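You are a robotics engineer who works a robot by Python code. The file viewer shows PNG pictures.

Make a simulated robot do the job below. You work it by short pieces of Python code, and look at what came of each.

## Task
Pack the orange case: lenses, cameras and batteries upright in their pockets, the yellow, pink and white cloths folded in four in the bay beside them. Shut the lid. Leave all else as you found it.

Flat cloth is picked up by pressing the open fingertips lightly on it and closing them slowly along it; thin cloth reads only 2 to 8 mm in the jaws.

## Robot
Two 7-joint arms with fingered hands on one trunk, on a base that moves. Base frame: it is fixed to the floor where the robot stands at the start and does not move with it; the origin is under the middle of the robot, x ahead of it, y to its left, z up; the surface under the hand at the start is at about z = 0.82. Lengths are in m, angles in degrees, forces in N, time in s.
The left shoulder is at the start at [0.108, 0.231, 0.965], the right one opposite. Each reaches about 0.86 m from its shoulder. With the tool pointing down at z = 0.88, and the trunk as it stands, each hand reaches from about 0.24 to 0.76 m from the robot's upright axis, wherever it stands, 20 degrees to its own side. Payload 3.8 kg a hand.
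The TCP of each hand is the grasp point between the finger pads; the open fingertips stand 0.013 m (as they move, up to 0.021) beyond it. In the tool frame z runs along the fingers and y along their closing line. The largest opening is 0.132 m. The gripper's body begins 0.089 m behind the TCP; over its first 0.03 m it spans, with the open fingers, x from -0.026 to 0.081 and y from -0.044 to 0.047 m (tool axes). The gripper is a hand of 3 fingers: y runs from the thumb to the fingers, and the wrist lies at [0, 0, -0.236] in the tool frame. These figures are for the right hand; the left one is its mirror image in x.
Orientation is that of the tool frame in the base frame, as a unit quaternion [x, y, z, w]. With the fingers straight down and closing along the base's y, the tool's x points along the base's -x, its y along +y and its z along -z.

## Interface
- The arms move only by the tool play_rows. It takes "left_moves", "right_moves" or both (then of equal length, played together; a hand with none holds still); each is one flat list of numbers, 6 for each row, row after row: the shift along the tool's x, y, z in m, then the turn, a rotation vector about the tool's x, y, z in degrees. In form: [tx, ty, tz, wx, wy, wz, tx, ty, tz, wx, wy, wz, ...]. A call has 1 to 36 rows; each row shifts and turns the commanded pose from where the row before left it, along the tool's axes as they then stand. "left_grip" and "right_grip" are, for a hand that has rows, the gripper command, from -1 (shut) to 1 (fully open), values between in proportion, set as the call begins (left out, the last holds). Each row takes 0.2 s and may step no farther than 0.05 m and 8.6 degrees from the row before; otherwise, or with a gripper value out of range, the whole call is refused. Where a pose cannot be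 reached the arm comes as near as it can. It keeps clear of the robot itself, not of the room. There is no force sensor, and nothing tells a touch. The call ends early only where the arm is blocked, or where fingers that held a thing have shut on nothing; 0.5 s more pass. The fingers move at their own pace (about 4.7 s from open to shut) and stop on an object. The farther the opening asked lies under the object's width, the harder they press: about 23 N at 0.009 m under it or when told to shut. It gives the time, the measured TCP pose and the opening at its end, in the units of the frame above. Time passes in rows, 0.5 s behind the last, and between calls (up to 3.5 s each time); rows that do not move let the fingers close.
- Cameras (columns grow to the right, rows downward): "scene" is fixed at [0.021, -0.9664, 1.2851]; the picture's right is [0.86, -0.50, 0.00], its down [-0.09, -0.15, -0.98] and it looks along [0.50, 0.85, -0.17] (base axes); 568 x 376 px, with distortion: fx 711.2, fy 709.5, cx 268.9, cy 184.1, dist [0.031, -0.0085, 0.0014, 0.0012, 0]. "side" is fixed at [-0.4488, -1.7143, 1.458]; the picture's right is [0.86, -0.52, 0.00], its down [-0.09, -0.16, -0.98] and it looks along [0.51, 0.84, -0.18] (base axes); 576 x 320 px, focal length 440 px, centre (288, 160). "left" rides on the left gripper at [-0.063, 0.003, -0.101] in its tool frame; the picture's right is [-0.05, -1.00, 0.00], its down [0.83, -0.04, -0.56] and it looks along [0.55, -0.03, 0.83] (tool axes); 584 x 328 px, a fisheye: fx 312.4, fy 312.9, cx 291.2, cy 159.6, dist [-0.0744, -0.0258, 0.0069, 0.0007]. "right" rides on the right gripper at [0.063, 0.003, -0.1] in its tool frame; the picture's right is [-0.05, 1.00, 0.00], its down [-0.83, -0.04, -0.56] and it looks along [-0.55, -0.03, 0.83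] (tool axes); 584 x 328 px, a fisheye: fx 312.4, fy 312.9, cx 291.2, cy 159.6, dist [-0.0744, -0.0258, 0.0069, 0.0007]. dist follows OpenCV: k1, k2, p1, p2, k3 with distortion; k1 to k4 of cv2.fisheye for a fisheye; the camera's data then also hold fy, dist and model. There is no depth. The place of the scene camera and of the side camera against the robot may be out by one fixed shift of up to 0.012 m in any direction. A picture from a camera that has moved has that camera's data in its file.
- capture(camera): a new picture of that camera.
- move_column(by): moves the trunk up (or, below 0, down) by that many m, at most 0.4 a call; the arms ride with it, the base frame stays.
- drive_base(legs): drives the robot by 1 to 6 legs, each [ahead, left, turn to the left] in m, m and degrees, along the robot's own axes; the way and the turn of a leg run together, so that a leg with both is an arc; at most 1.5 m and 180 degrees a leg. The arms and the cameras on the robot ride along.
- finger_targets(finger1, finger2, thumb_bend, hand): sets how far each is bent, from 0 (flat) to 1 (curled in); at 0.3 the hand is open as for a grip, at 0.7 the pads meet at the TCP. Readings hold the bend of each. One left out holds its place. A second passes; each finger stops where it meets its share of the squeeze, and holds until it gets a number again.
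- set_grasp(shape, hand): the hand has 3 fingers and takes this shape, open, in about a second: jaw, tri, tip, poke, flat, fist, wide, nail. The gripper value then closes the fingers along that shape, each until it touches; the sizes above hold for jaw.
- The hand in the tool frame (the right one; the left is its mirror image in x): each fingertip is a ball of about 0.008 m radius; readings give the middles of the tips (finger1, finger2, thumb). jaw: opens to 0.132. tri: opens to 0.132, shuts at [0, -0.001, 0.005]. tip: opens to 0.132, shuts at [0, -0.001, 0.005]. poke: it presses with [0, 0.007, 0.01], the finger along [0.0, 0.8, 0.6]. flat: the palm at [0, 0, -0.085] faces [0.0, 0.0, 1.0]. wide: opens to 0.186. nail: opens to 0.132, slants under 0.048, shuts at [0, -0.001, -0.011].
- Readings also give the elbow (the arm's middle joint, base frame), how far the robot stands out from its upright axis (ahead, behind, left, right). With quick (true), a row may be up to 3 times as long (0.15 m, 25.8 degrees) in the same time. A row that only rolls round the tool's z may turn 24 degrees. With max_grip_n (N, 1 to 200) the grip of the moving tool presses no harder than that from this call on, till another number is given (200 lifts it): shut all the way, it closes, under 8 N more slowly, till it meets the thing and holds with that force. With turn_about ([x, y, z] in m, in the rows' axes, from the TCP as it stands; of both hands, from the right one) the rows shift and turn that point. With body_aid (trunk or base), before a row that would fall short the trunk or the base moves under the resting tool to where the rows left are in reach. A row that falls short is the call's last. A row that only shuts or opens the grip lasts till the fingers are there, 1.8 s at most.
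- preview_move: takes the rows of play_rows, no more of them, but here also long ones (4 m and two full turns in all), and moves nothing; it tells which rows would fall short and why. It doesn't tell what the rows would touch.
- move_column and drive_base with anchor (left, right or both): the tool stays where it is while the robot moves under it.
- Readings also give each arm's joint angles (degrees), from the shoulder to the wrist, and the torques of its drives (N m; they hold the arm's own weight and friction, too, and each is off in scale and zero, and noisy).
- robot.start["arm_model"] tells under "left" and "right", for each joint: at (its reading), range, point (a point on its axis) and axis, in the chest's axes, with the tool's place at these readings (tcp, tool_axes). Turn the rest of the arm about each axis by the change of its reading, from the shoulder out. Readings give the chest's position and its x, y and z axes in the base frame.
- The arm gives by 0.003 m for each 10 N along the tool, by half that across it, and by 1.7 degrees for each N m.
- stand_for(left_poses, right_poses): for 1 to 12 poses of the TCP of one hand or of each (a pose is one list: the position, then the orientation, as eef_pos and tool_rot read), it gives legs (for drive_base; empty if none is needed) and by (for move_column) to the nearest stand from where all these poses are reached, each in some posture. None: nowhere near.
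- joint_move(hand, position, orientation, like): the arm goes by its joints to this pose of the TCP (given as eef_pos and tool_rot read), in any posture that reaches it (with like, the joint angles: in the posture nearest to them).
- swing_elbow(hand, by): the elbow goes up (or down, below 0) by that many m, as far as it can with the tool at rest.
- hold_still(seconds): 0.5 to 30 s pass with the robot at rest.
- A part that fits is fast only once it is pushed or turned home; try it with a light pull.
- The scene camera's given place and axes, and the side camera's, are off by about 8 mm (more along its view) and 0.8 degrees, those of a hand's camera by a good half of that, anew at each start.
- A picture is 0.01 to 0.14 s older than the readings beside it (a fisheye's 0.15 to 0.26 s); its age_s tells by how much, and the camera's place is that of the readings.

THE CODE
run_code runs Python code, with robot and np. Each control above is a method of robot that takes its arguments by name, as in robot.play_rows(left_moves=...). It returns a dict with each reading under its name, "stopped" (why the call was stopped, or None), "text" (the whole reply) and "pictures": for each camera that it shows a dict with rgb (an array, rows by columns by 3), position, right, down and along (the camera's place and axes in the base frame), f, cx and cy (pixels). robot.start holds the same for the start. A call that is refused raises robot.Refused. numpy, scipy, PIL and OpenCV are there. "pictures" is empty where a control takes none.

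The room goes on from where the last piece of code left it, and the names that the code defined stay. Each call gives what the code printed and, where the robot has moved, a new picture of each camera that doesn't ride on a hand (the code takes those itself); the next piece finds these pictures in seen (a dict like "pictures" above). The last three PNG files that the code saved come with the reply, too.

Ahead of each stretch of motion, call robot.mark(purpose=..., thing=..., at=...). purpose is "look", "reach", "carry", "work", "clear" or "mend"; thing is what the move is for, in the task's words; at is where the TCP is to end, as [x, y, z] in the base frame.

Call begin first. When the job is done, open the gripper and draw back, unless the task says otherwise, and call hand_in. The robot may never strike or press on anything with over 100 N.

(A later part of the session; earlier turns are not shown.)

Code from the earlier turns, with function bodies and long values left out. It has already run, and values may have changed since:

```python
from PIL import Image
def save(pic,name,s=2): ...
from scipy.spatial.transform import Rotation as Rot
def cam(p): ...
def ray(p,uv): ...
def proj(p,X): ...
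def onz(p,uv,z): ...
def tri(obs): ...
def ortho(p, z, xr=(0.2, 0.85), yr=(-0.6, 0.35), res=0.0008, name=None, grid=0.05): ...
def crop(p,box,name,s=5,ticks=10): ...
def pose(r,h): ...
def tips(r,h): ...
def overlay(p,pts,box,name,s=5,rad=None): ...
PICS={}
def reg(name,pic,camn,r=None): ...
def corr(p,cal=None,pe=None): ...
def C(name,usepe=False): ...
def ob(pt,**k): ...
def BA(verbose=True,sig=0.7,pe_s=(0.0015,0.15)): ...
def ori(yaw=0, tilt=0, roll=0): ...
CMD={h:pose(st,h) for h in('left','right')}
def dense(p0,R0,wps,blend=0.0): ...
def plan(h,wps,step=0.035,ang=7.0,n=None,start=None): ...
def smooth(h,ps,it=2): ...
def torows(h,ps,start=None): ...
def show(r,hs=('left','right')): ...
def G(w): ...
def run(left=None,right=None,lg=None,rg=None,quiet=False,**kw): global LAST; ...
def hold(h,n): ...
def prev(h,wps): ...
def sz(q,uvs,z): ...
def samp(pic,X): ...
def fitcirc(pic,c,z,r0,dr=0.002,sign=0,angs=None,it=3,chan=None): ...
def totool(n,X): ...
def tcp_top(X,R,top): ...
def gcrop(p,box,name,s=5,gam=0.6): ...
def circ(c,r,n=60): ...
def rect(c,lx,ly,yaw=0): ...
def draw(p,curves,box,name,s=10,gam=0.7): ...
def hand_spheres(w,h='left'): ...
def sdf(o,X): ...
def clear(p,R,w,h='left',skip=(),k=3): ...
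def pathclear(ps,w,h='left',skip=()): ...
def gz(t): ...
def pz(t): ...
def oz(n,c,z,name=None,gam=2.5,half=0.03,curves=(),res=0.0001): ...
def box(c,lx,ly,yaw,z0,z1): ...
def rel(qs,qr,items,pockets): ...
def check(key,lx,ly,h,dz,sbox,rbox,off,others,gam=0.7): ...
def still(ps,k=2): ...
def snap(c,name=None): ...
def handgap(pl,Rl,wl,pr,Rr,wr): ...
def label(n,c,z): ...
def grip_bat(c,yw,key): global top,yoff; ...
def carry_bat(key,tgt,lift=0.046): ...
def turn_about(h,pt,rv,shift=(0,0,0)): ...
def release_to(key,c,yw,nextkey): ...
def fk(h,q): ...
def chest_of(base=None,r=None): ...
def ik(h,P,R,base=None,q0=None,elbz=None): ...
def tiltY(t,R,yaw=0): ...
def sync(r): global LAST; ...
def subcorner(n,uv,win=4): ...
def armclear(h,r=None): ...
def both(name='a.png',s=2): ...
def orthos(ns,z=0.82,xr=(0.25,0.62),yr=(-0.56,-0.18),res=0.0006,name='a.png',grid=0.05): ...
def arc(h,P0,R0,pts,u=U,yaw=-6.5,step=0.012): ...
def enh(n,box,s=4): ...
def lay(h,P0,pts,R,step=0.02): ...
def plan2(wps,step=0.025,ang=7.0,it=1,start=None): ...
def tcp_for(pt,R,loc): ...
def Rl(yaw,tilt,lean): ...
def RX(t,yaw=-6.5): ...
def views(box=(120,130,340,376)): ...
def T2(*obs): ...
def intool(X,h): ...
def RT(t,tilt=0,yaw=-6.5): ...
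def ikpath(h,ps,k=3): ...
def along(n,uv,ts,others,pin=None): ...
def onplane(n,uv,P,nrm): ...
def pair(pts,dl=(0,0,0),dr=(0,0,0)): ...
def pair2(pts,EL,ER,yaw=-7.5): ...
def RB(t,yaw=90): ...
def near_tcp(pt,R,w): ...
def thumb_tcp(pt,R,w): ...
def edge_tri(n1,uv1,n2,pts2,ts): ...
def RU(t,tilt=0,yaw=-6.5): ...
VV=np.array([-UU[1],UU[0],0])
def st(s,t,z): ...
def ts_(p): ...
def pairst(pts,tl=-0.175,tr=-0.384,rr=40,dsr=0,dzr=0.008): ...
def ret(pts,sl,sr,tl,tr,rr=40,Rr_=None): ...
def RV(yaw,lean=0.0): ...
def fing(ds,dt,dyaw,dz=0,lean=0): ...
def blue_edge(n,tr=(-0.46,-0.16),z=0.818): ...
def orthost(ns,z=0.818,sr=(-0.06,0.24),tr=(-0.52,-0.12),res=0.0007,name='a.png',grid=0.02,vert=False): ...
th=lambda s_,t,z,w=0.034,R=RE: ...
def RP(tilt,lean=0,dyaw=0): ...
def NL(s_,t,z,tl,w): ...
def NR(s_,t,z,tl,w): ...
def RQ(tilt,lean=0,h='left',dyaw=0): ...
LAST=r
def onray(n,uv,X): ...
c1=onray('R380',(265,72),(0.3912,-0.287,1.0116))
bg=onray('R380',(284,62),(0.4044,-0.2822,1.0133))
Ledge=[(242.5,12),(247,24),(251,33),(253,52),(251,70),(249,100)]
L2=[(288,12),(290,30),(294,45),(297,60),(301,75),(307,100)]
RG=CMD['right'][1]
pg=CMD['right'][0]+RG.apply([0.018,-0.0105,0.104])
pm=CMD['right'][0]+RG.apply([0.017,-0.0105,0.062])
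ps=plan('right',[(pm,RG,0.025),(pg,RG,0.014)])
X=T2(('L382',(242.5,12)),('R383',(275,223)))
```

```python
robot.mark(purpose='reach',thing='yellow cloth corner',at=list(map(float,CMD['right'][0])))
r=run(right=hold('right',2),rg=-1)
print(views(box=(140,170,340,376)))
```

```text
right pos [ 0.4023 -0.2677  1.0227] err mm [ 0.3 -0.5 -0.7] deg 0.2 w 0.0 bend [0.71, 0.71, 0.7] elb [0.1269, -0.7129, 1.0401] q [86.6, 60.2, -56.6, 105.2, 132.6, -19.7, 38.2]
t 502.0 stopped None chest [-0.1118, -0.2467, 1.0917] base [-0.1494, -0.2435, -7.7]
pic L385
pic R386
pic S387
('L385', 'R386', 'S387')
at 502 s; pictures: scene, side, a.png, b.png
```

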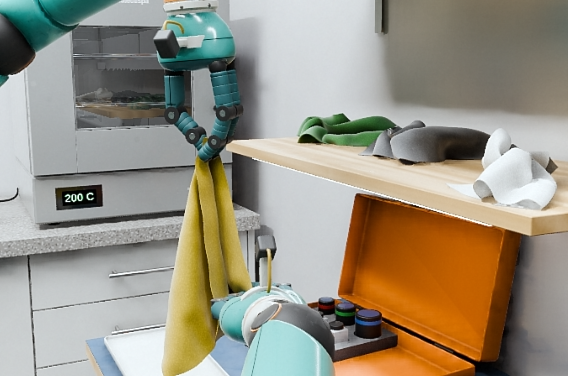

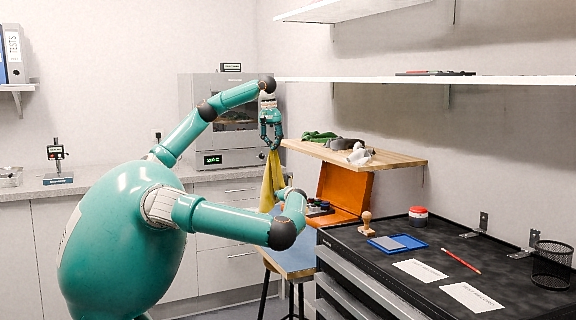

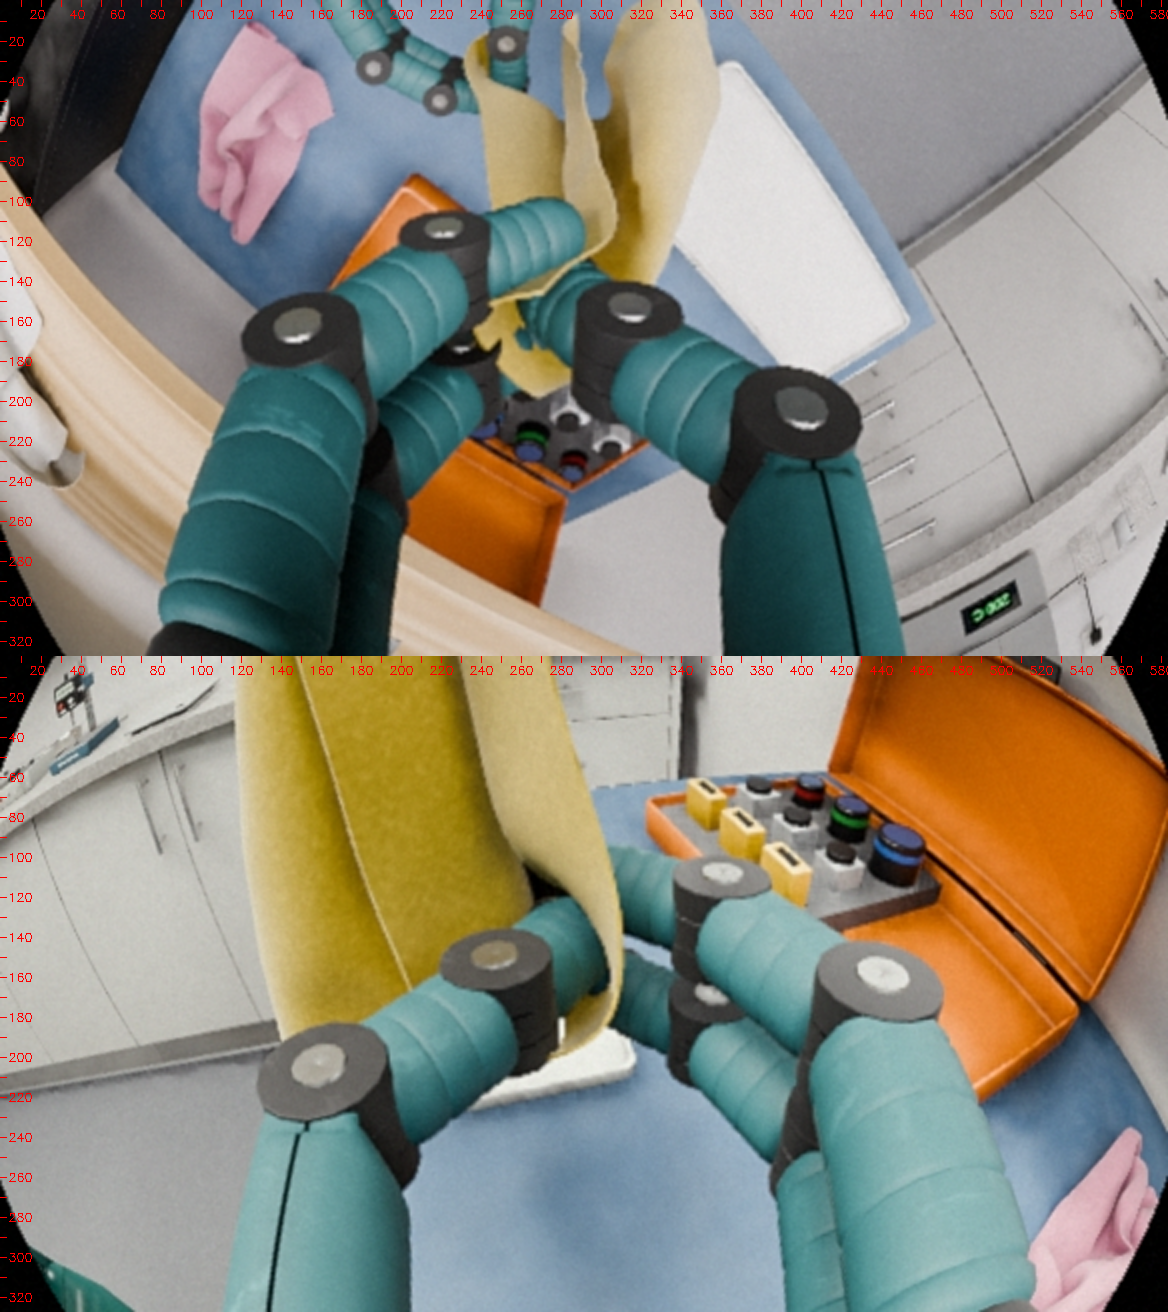

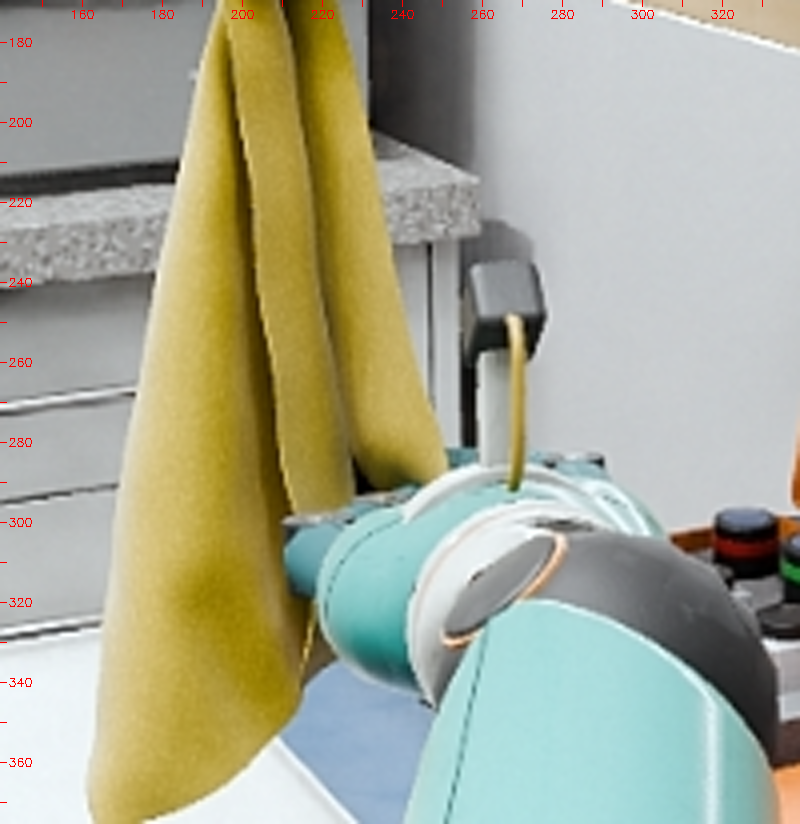

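```python
Rx=lambda a: Rot.from_euler('z',-6.5,degrees=True)*Rot.from_euler('x',a,degrees=True)*Rot.from_euler('z',6.5,degrees=True)
sL,sR=-0.02,0.173
wps=[(st(.04,-.19,1.175),tiltY(6,ori(222),-6.5),st(.15,-.26,1.06),RU(56,6,-6)),
     (st(0,-.27,1.135),tiltY(6,ori(196),-6.5),st(.167,-.33,1.08),tiltY(10,Rot.from_euler('x',26,degrees=True)*ori(-58),-6.5)),
     (st(sL,-.375,1.085),RQ(0,4),st(sR,-.375,1.088),RQ(0,9,'right'))]
Lp,Rp=plan2(wps,step=0.03,ang=7.8)
print(len(Lp))
for (a,A),(b,B) in zip(Lp,Rp): print(ts_(a).round(3),ts_(b).round(3),round(np.linalg.norm(a-b),3),round(handgap(a,A,0,b,B,0),3))
print(pathclear(Lp,0,'left'),pathclear(Rp,0,'right'))
def Spath(tT,pts,sL=sL,sR=sR):
    return [(st(sL,tT+o,z),RQ(tl,4),st(sR,tT+o,z+0.002),RQ(tl,9,'right')) for o,z,tl in pts]
tT=-0.34
S1=Spath(tT,[(-0.035,1.065,0),(0,1.035,4),(0.07,0.982,12),(0.14,0.935,20),(0.10,0.918,22),(0.05,0.87,27),(0.04,0.842,30),(-0.03,0.84,30)])
qL=qR=None
for a,A,b,B in S1:
    l=ik('left',a,A,q0=qL); rr=ik('right',b,B,q0=qR); qL,qR=l[0],rr[0]
    print(l[0],l[1],rr[0],rr[1],round(handgap(a,A,0.024,b,B,0.024),3),pathclear([(b,B)],0.024,'right')[:2])
pv=robot.preview_move(left_moves=torows('left',Lp),right_moves=torows('right',Rp)); print(pv['text'])
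```

```text
19
[ 0.062 -0.19   1.19 ] [ 0.112 -0.23   1.032] 0.17 0.096
[ 0.055 -0.19   1.185] [ 0.125 -0.24   1.042] 0.167 0.09
[ 0.048 -0.19   1.18 ] [ 0.137 -0.25   1.051] 0.168 0.091
[ 0.04  -0.193  1.175] [ 0.147 -0.26   1.058] 0.172 0.091
[ 0.034 -0.201  1.169] [ 0.152 -0.27   1.063] 0.173 0.086
[ 0.029 -0.213  1.164] [ 0.155 -0.28   1.066] 0.173 0.078
[ 0.023 -0.224  1.158] [ 0.157 -0.29   1.069] 0.174 0.07
[ 0.017 -0.236  1.152] [ 0.16  -0.3    1.071] 0.176 0.065
[ 0.011 -0.247  1.146] [ 0.162 -0.31   1.074] 0.179 0.061
[ 0.006 -0.259  1.141] [ 0.165 -0.32   1.077] 0.182 0.06
[ 0.001 -0.27   1.135] [ 0.167 -0.329  1.08 ] 0.184 0.058
[-0.002 -0.283  1.129] [ 0.168 -0.336  1.081] 0.184 0.059
[-0.005 -0.296  1.122] [ 0.168 -0.341  1.082] 0.184 0.06
[-0.008 -0.309  1.116] [ 0.169 -0.347  1.083] 0.184 0.057
[-0.01  -0.322  1.11 ] [ 0.17  -0.352  1.084] 0.184 0.05
[-0.012 -0.336  1.104] [ 0.171 -0.358  1.085] 0.186 0.044
[-0.015 -0.349  1.098] [ 0.172 -0.364  1.086] 0.187 0.04
[-0.018 -0.362  1.091] [ 0.172 -0.369  1.087] 0.19 0.037
[-0.02  -0.375  1.085] [ 0.173 -0.375  1.088] 0.193 0.035
[('shelf', 173.1), ('upper', 190.9), ('chest', 196.3), ('table', 255.1)] [('shelf', 51.6), ('chest', 104.9), ('upper', 127.2), ('stamp', 153.6)]
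[148.  28. -86.  80. 120. -89.  -7.] 0.0 [133.  47. -82.  64. 103. -95. -45.] 0.0 0.036 [('shelf', 56.7), ('upper', 147.8)]
[146.  32. -89.  87. 119. -89.  -5.] 0.0 [130.  45. -81.  66. 103. -90. -41.] 0.0 0.036 [('shelf', 50.8), ('chest', 159.8)]
[143.  37. -94.  98. 115. -88.  -3.] 0.0 [125.  40. -79.  67. 103. -80. -37.] 0.0 0.036 [('shelf', 57.3), ('table', 150.0)]
[ 140.   41. -101.  107.  110.  -88.   -1.] 0.0 [120.  33. -78.  65. 102. -70. -36.] 0.0 0.036 [('shelf', 82.0), ('table', 100.5)]
[ 139.   32. -101.   99.  110.  -89.    0.] 0.0 [116.  40. -77.  72. 102. -67. -38.] 0.0 0.036 [('table', 82.9), ('shelf', 84.6)]
[ 136.   18. -103.   85.  110.  -91.    0.] 0.0 [107.  48. -76.  77. 103. -60. -45.] 0.0 0.036 [('table', 33.5), ('shelf', 93.1)]
[ 133.   12. -105.   79.  109.  -92.   -0.] 0.0 [102.  49. -75.  77. 104. -57. -49.] 0.0 0.036 [('table', 4.7), ('chest', 90.0)]
[ 132.   -2. -104.   58.  110.  -97.   -6.] 0.0 [ 98.  57. -73.  79. 108. -58. -57.] 0.0 0.036 [('table', 2.7), ('chest', 29.0)]
every row is in reach
left fingertips at the last pose, as now bent (base frame): [[0.255, -0.411, 1.079], [0.279, -0.413, 1.08], [0.267, -0.408, 1.083]]
right fingertips at the last pose, as now bent (base frame): [[0.448, -0.425, 1.08], [0.471, -0.427, 1.084], [0.458, -0.435, 1.083]]
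at 502 s; pictures: scene, side
```

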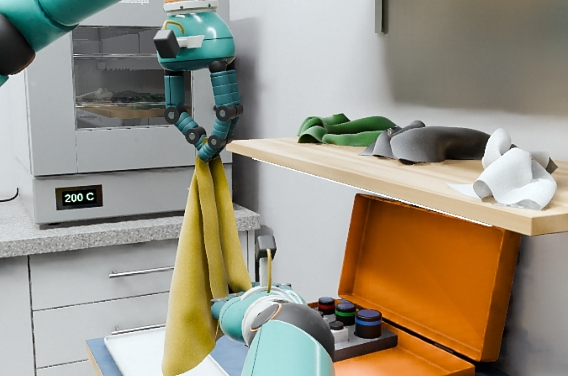

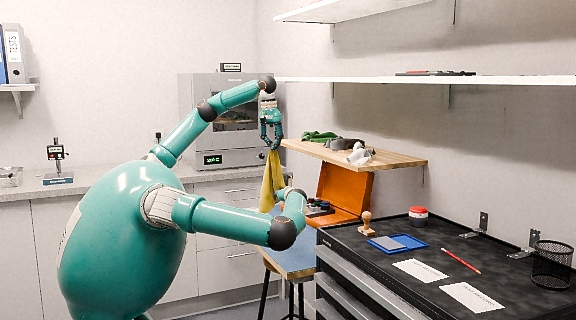

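```python
robot.mark(purpose='work',thing='yellow cloth',at=list(map(float,Lp[-1][0])))
r=run(left=still(Lp,2),right=still(Rp,2))
print(views(box=(140,170,420,376)))
```

```text
left pos [ 0.2667 -0.4083  1.0853] err mm [ 0.9 -0.6  0.3] deg 0.2 w 0.0 bend [0.72, 0.71, 0.7] elb [0.2161, -0.1099, 1.293] q [148.8, 28.0, -85.0, 76.9, 121.0, -91.4, -8.4]
right pos [ 0.4581 -0.4301  1.0879] err mm [ 0.6 -0.5 -0.1] deg 0.1 w 0.0 bend [0.72, 0.71, 0.7] elb [0.184, -0.5842, 1.23] q [132.1, 45.4, -76.1, 60.9, 99.3, -99.8, -45.6]
t 506.8 stopped None chest [-0.1124, -0.2466, 1.0934] base [-0.1494, -0.2435, -7.7]
pic L388
pic R389
pic S390
('L388', 'R389', 'S390')
at 507 s; pictures: scene, side, a.png, b.png
```

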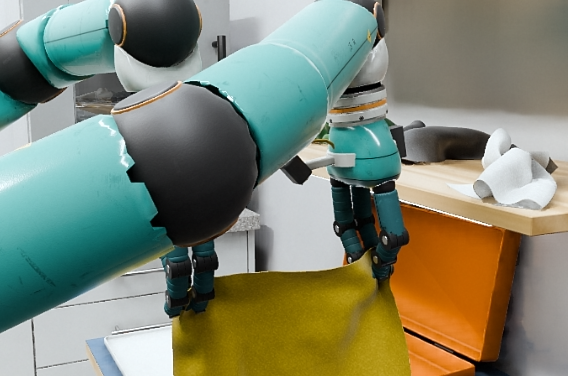

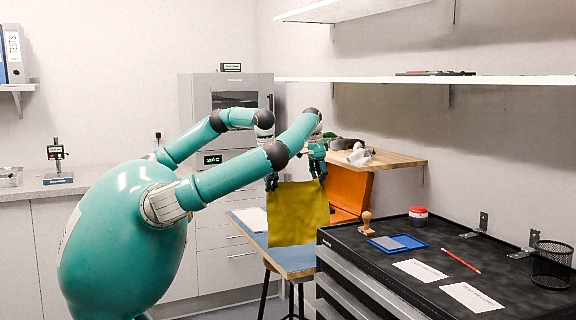

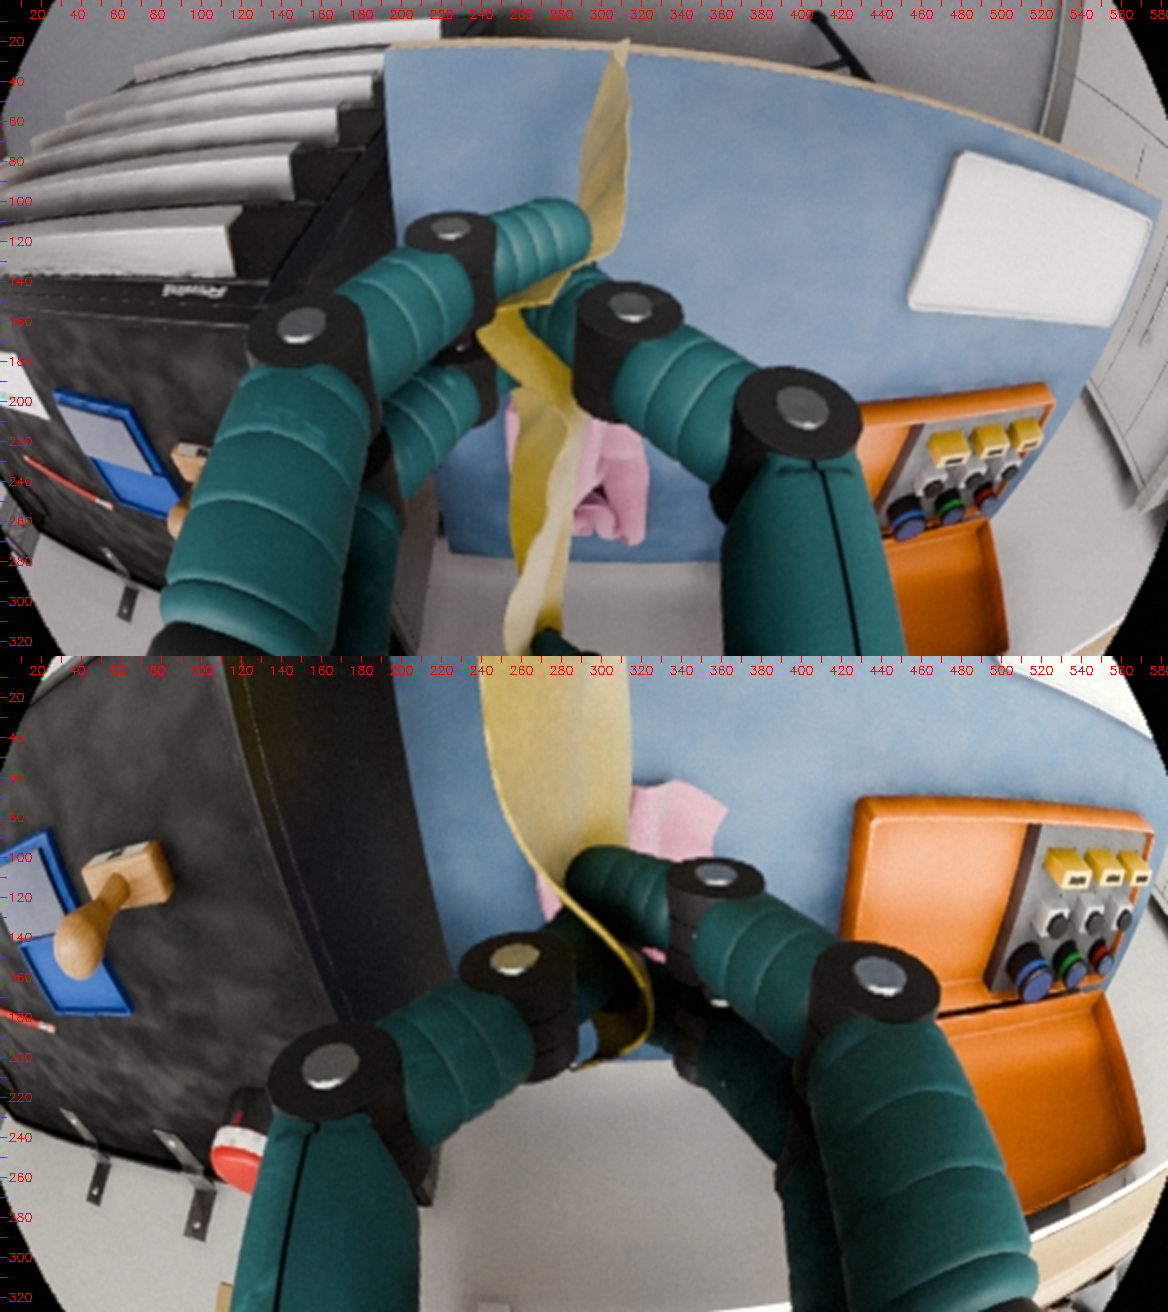

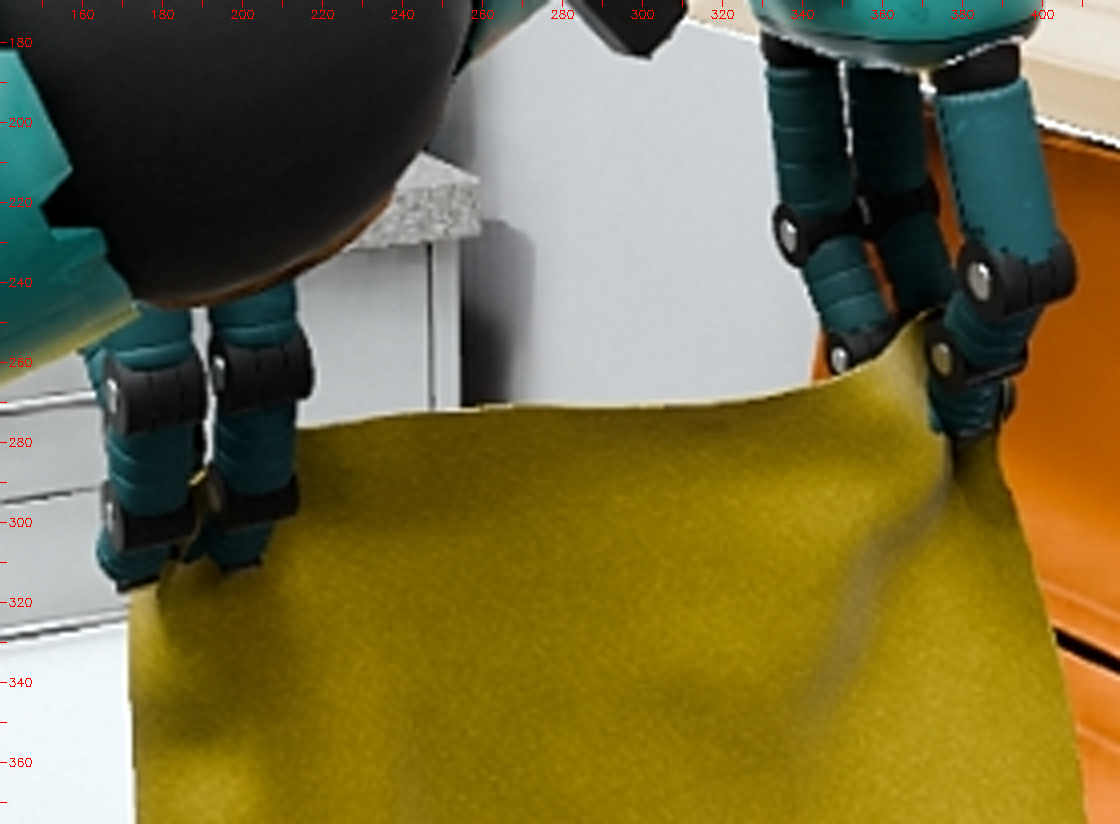

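```python
d=snap('side')
Image.fromarray(crop(PICS[d],(250,165,345,260),None,10)).save('a.png')
```

```text
pic D391
at 508 s; pictures: a.png
```

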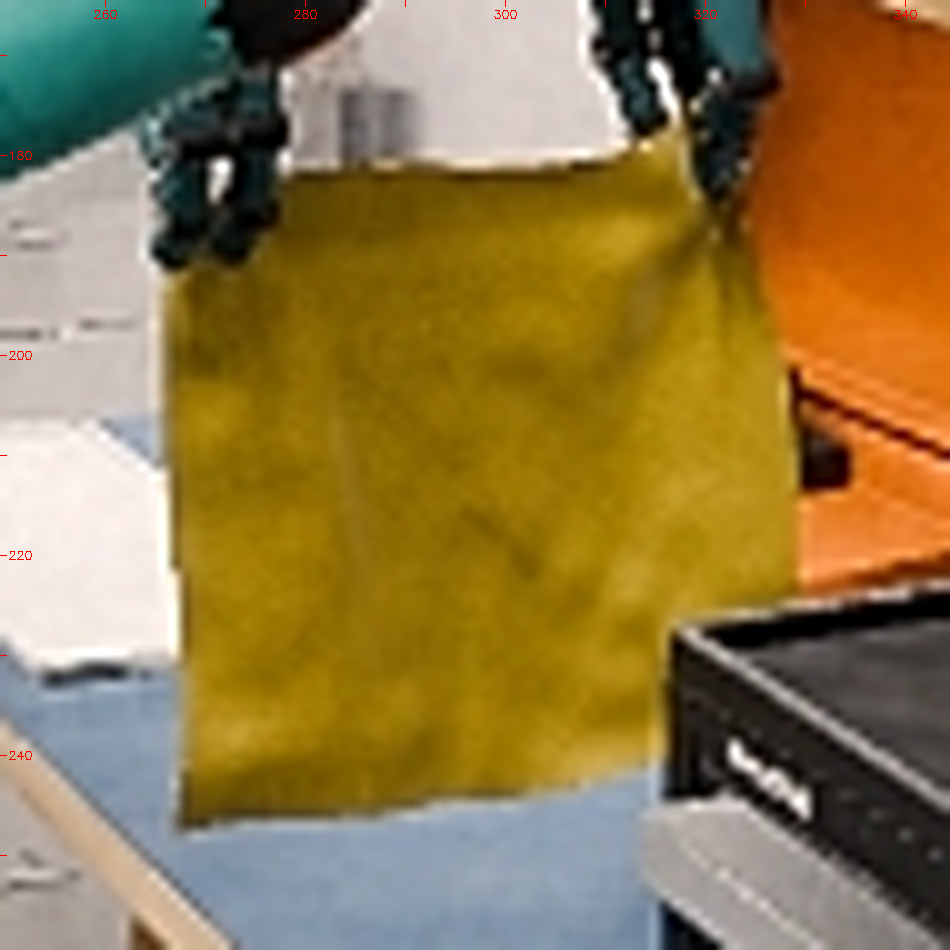

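```python
X=T2(('L388',(313,19)),('D391',(267.5,247.5))); print(ts_(X))
for uv in [(267.5,247.5),(290,245),(315,241.5),(329.5,222),(329,205),(278,181.7),(300,181.5)]:
    o,d_=ray(C('D391'),uv); d_=d_[0]
    k=((st(0,-0.372,1)-o)@VV)/(d_@VV); print(uv,ts_(o+k*d_).round(3))
print(ts_(onz(C('L388'),[(313,24)],0.818)[0]))
```

```text
[ 0.2668 -0.3822  0.8533] [0.0004, 0.0004]
[-0.0218 -0.3496  0.8533]
(267.5, 247.5) [-0.03  -0.372  0.863]
(290, 245) [ 0.058 -0.372  0.858]
(315, 241.5) [ 0.161 -0.372  0.854]
(329.5, 222) [ 0.222 -0.372  0.922]
(329, 205) [ 0.219 -0.372  0.989]
(278, 181.7) [ 0.012 -0.372  1.099]
(300, 181.5) [ 0.098 -0.372  1.091]
[-0.0087 -0.3464  0.818 ]
at 508 s; pictures: none, as the robot has not moved
```

```python
sL,sR=-0.031,0.162
tT=-0.345
wps=Spath(tT,[(-0.022,1.06,1),(0.0,1.035,4),(0.07,0.982,12),(0.138,0.935,20)],sL,sR)
Lp,Rp=plan2(wps,step=0.02,ang=6)
print(len(Lp),min(handgap(a,A,0,b,B,0) for (a,A),(b,B) in zip(Lp,Rp)))
pv=robot.preview_move(left_moves=torows('left',Lp),right_moves=torows('right',Rp)); print(pv['text'][:100])
if pv['text'].startswith('every row'):
    robot.mark(purpose='work',thing='yellow cloth',at=list(map(float,Lp[-1][0])))
    r=run(left=still(Lp,1),right=still(Rp,1))
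    print(views(box=(140,170,420,376)))
```

```text
13 0.035490351168419094
every row is in reach
left fingertips at the last pose, as now bent (base frame): [[0.263, -0.24, 0.
left pos [ 0.2746 -0.2407  0.9355] err mm [ 0.7 -1.2  0.5] deg 0.3 w 0.0 bend [0.71, 0.71, 0.7] elb [0.2499, -0.0381, 1.259] q [141.2, 40.0, -100.8, 107.3, 111.0, -87.5, 0.3]
right pos [ 0.4657 -0.2619  0.9368] err mm [ 0.1 -0.5 -0.2] deg 0.4 w 0.0 bend [0.72, 0.71, 0.7] elb [0.2172, -0.555, 1.1348] q [116.8, 35.4, -73.5, 70.0, 97.2, -72.2, -33.0]
t 512.0 stopped None chest [-0.112, -0.247, 1.0925] base [-0.1494, -0.2435, -7.7]
pic L392
pic R393
pic S394
('L392', 'R393', 'S394')
at 512 s; pictures: scene, side, a.png, b.png
```

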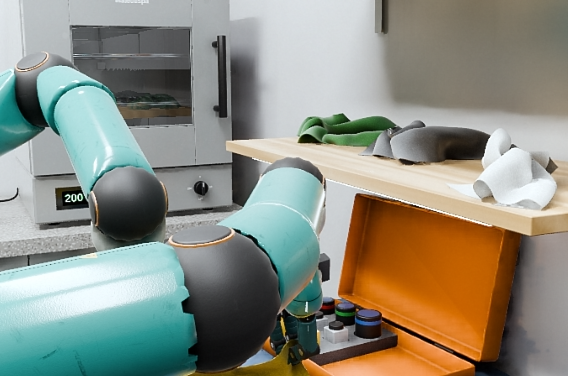

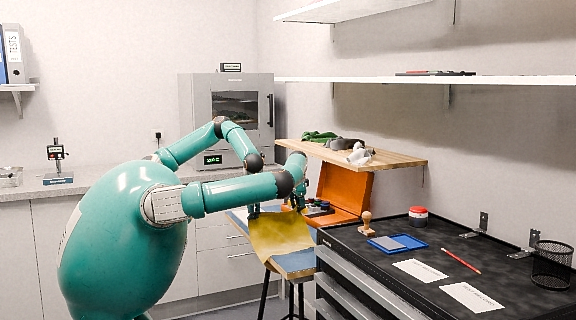

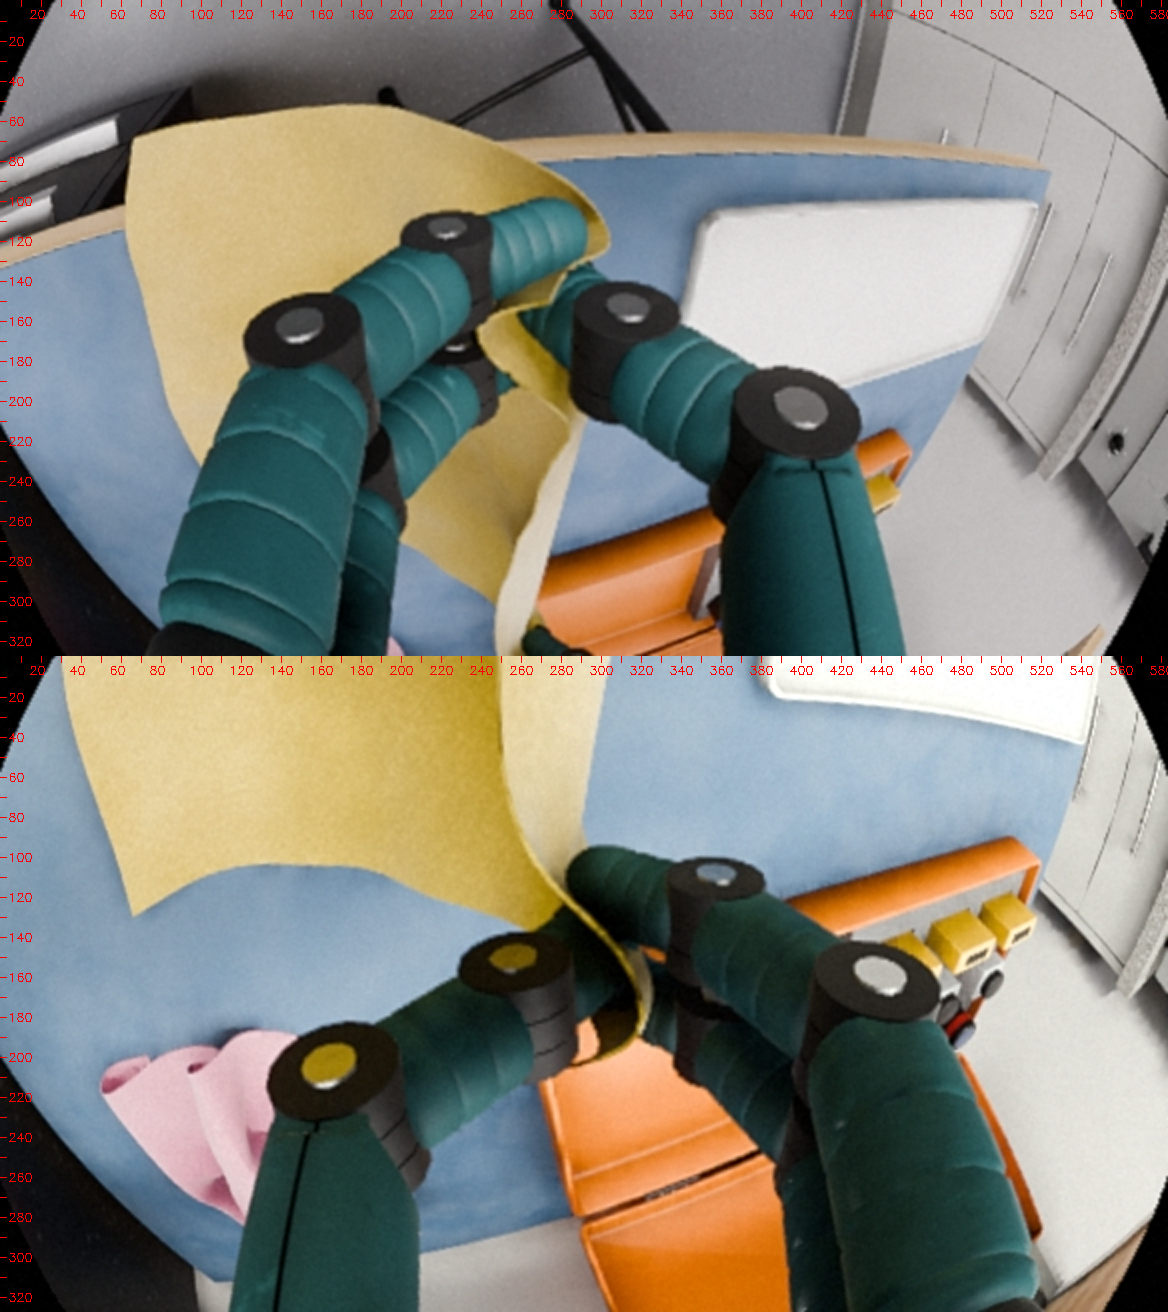

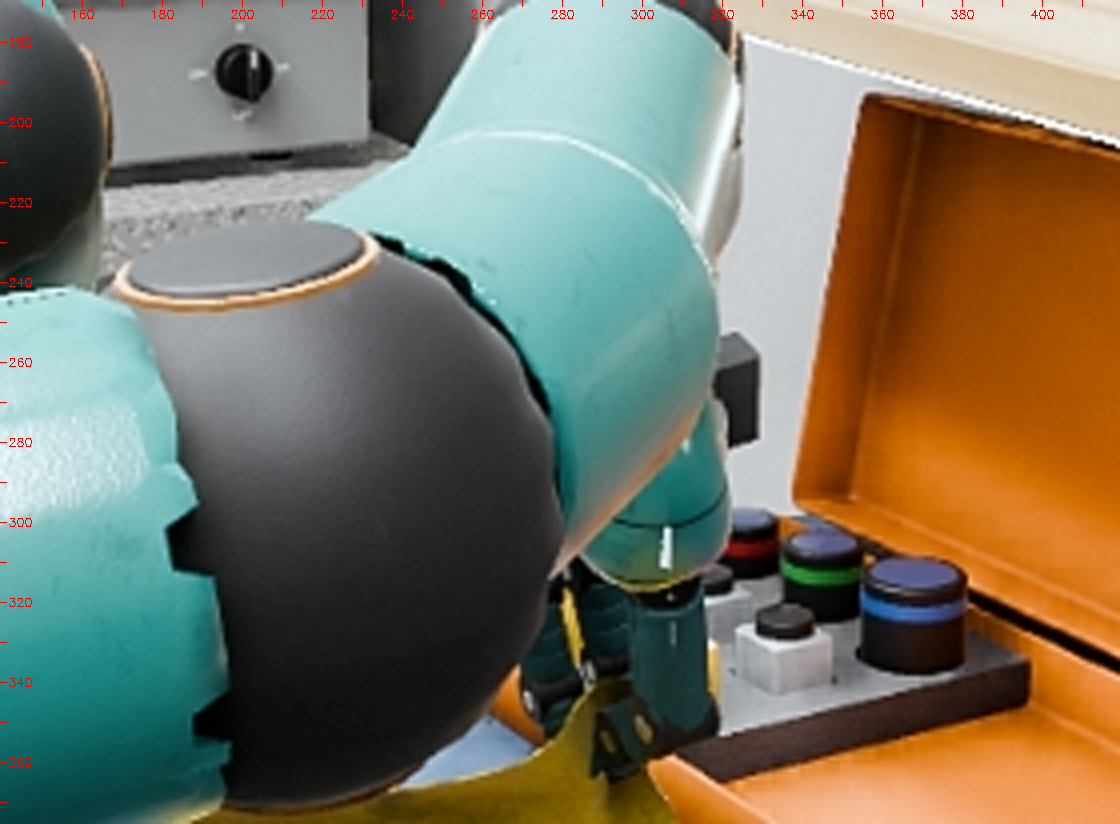

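```python
for n,uvs in [('L392',[(67,68),(62,113),(70,160),(82,200),(98,230),(120,57),(180,52),(240,68),(205,272),(245,297)]),('R393',[(66,128),(50,75),(38,35),(32,2),(110,106),(170,104),(240,130)])]:
    for uv in uvs: print(n,uv,ts_(onz(C(n),[uv],0.820)[0]).round(4))
d=snap('side'); Image.fromarray(crop(PICS[d],(235,195,330,280),None,10)).save('a.png')
```

```text
L392 (67, 68) [-0.0434 -0.3323  0.82  ]
L392 (62, 113) [-0.0089 -0.346   0.82  ]
L392 (70, 160) [ 0.0347 -0.3528  0.82  ]
L392 (82, 200) [ 0.0798 -0.3578  0.82  ]
L392 (98, 230) [ 0.1221 -0.3565  0.82  ]
L392 (120, 57) [-0.041  -0.2871  0.82  ]
L392 (180, 52) [-0.0367 -0.2432  0.82  ]
L392 (240, 68) [-0.0192 -0.2006  0.82  ]
L392 (205, 272) [ 0.2239 -0.2544  0.82  ]
L392 (245, 297) [ 0.3132 -0.2085  0.82  ]
R393 (66, 128) [ 0.1945 -0.3512  0.82  ]
R393 (50, 75) [ 0.1472 -0.3484  0.82  ]
R393 (38, 35) [ 0.1124 -0.3507  0.82  ]
R393 (32, 2) [ 0.0837 -0.3521  0.82  ]
R393 (110, 106) [ 0.1891 -0.3064  0.82  ]
R393 (170, 104) [ 0.2013 -0.2609  0.82  ]
R393 (240, 130) [ 0.2392 -0.2115  0.82  ]
pic D395
at 512 s; pictures: a.png
```

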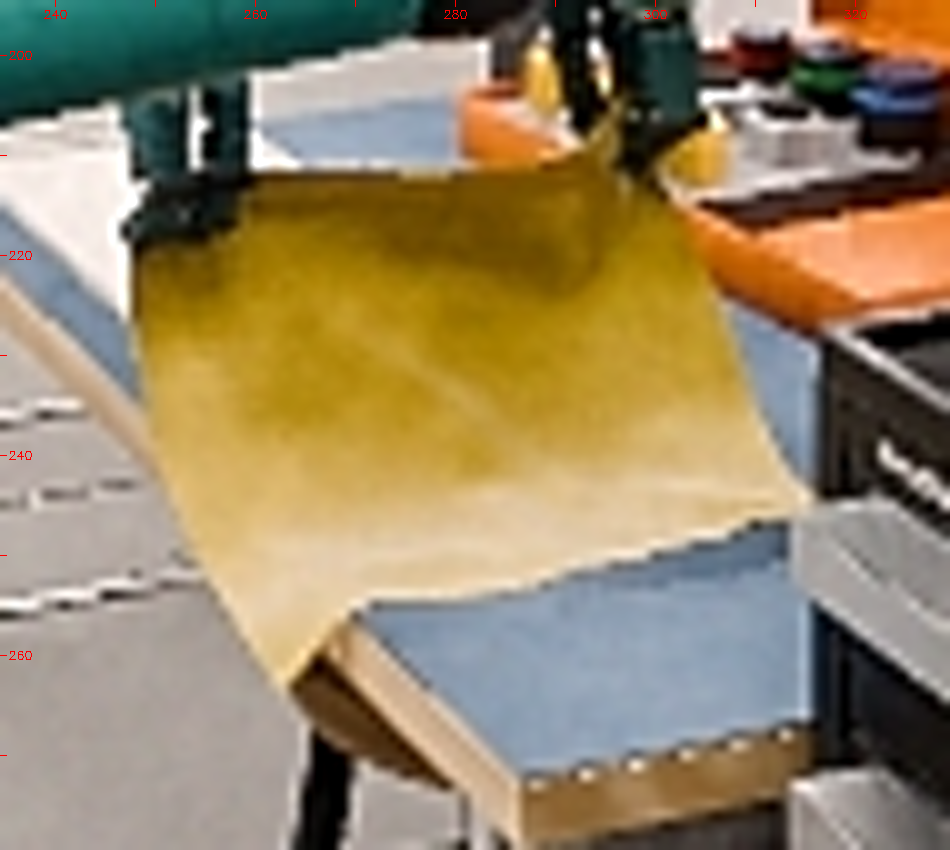

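```python
X=T2(('L392',(67,68)),('D395',(263.5,263.5))); print(ts_(X))
sL,sR=-0.022,0.176
tE=-0.303
pts=[(0.085,0.918,22,-0.028,0.166),(0.058,0.90,24,-0.025,0.171),(0.03,0.877,27,-0.023,0.175),(0.008,0.855,30,sL,sR),(0,0.843,30,sL,sR)]
wps=[(st(a,tE+o,z),RQ(tl,4),st(b,tE+o-0.002,z+0.003),RQ(tl,9,'right')) for o,z,tl,a,b in pts]
Lp,Rp=plan2(wps,step=0.016,ang=6)
print(len(Lp),min(handgap(a,A,0,b,B,0) for (a,A),(b,B) in zip(Lp,Rp)),pathclear(Rp,0,'right'))
pv=robot.preview_move(left_moves=torows('left',Lp),right_moves=torows('right',Rp)); print(pv['text'][:100])
if pv['text'].startswith('every row'):
    robot.mark(purpose='work',thing='yellow cloth',at=list(map(float,Lp[-1][0])))
    r=run(left=still(Lp,1),right=still(Rp,1))
    print(both()); d=snap('side'); Image.fromarray(crop(PICS[d],(235,195,330,280),None,10)).save('b.png')
```

```text
[ 0.2535 -0.3756  0.7923] [0.0002, 0.0002]
[-0.0359 -0.3444  0.7923]
10 0.03623741558698474 [('table', 12.6), ('shelf', 87.1), ('chest', 87.1), ('wallF', 103.7)]
every row is in reach
left fingertips at the last pose, as now bent (base frame): [[0.261, -0.336, 0
left pos [ 0.2727 -0.3372  0.8435] err mm [ 0.8 -1.3  0.5] deg 0.2 w 0.0 bend [0.71, 0.71, 0.7] elb [0.238, -0.182, 1.1761] q [133.0, 11.3, -104.9, 78.8, 108.8, -92.2, -0.1]
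right pos [ 0.4691 -0.3614  0.8467] err mm [ 0.7 -1.1  0.7] deg 0.4 w 0.0 bend [0.72, 0.71, 0.7] elb [0.18, -0.648, 1.0649] q [99.1, 48.7, -69.4, 76.4, 100.4, -60.0, -49.0]
t 514.5 stopped None chest [-0.1123, -0.2465, 1.093] base [-0.1494, -0.2435, -7.7]
pic L396
pic R397
('L396', 'R397')
pic D398
at 516 s; pictures: scene, side, a.png, b.png
```

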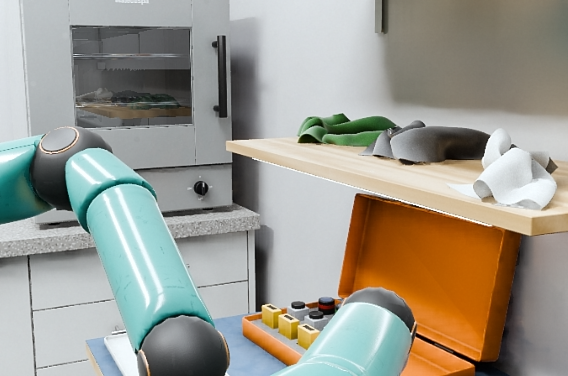

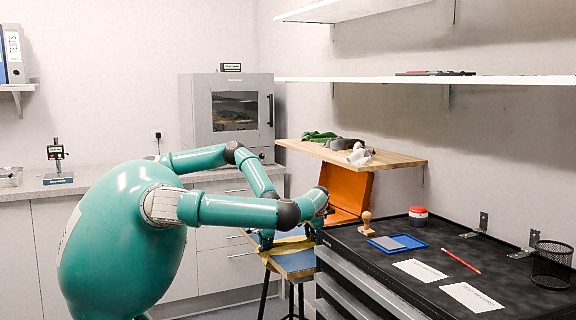

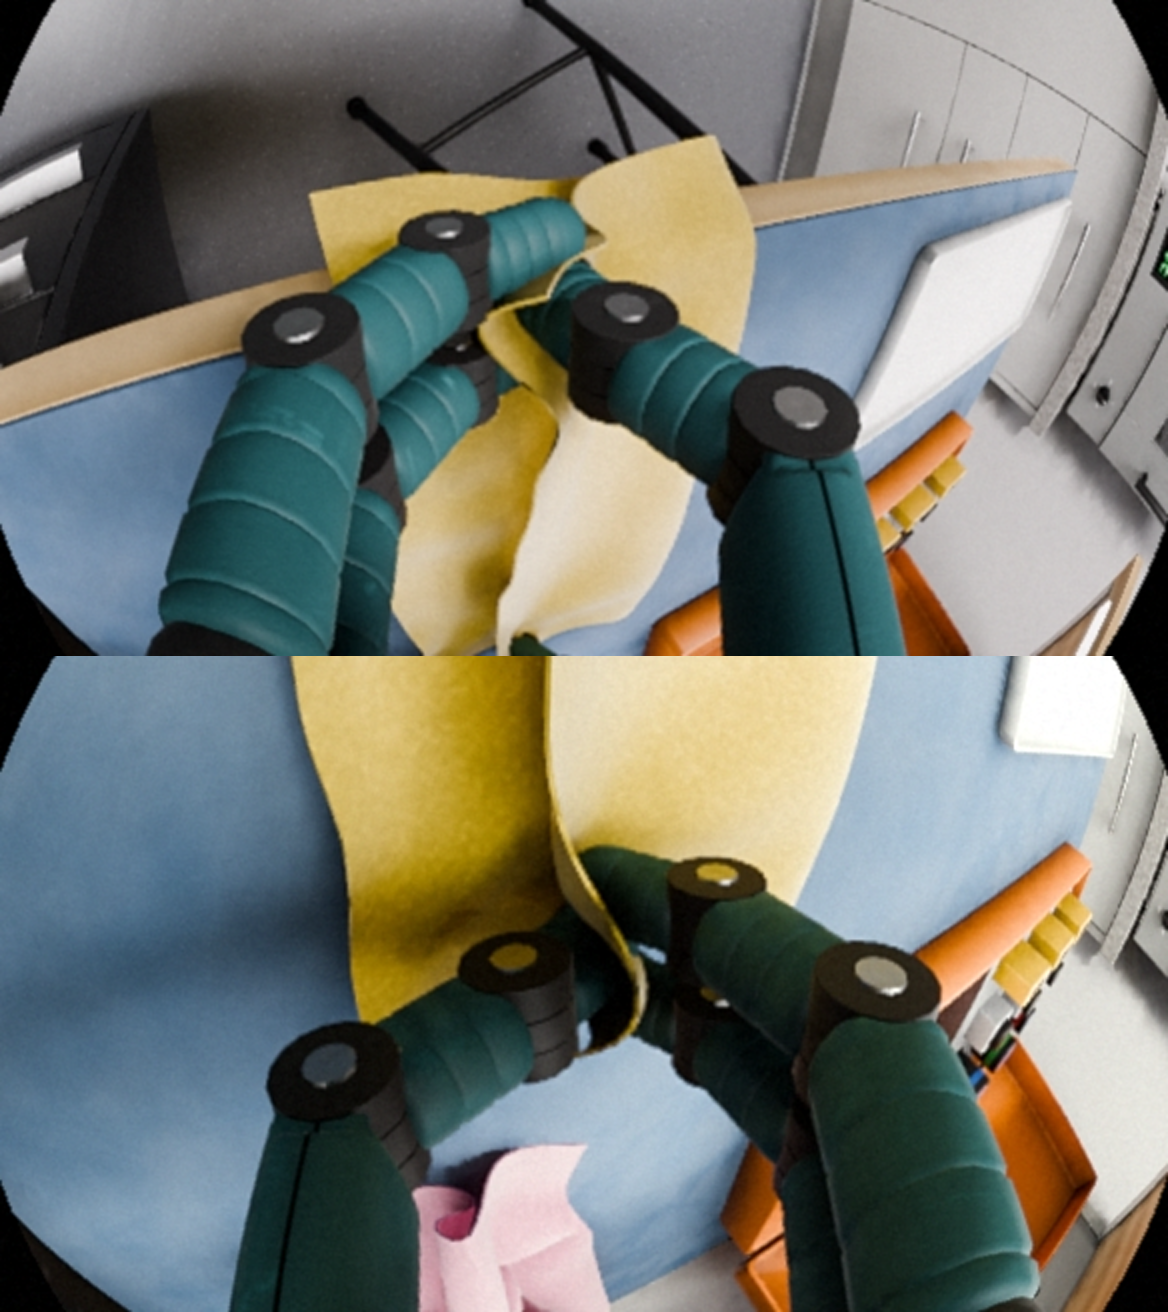

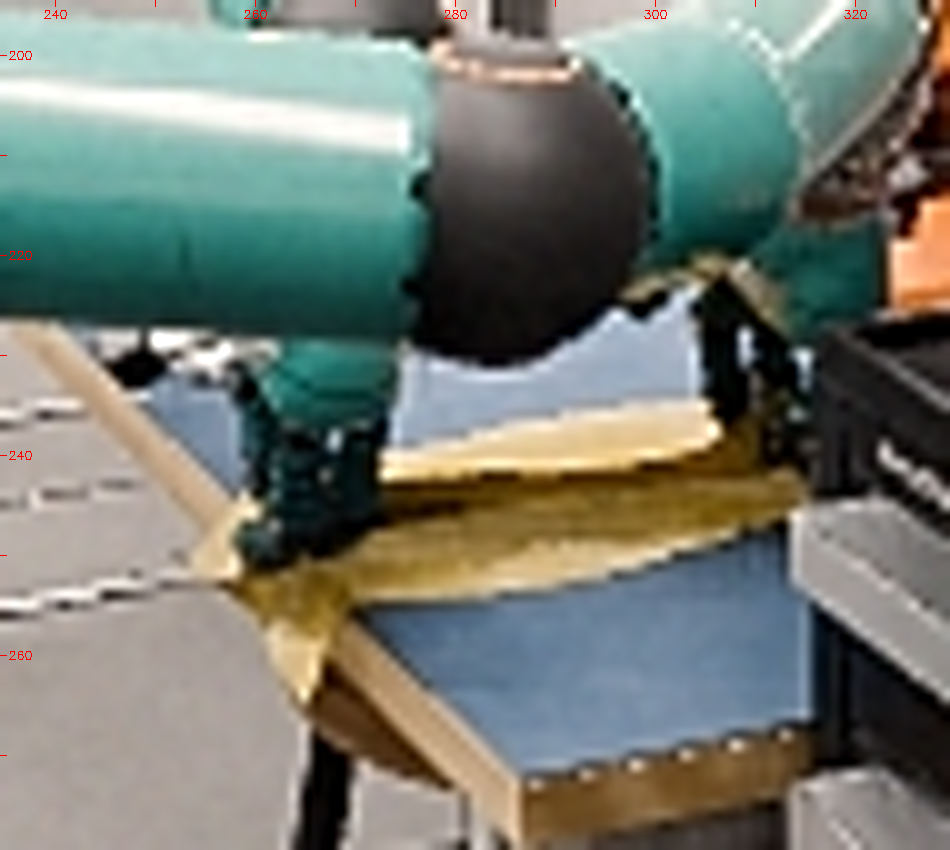

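```python
for n,uvs,z in [('L396',[(378,118),(372,170),(350,235),(316,308)],0.824),('L396',[(197,300),(208,325),(166,140)],0.82),('R397',[(437,2),(420,70),(402,120)],0.824),('R397',[(147,2),(170,90),(178,180)],0.82)]:
    for uv in uvs: print(n,uv,ts_(onz(C(n),[uv],z)[0]).round(4))
orthost(['L396','R397'],0.821,(-0.06,0.24),(-0.42,-0.16),0.0005,'a.png')
```

```text
L396 (378, 118) [-0.0086 -0.2292  0.824 ]
L396 (372, 170) [ 0.0329 -0.2211  0.824 ]
L396 (350, 235) [ 0.1008 -0.2218  0.824 ]
L396 (316, 308) [ 0.2324 -0.2319  0.824 ]
L396 (197, 300) [ 0.1153 -0.3517  0.82  ]
L396 (208, 325) [ 0.1688 -0.3515  0.82  ]
L396 (166, 140) [-0.0209 -0.3446  0.82  ]
R397 (437, 2) [ 0.1291 -0.2062  0.824 ]
R397 (420, 70) [ 0.1731 -0.2104  0.824 ]
R397 (402, 120) [ 0.2076 -0.2163  0.824 ]
R397 (147, 2) [ 0.1209 -0.3479  0.82  ]
R397 (170, 90) [ 0.1555 -0.3445  0.82  ]
R397 (178, 180) [ 0.1983 -0.3504  0.82  ]
at 516 s; pictures: a.png
```

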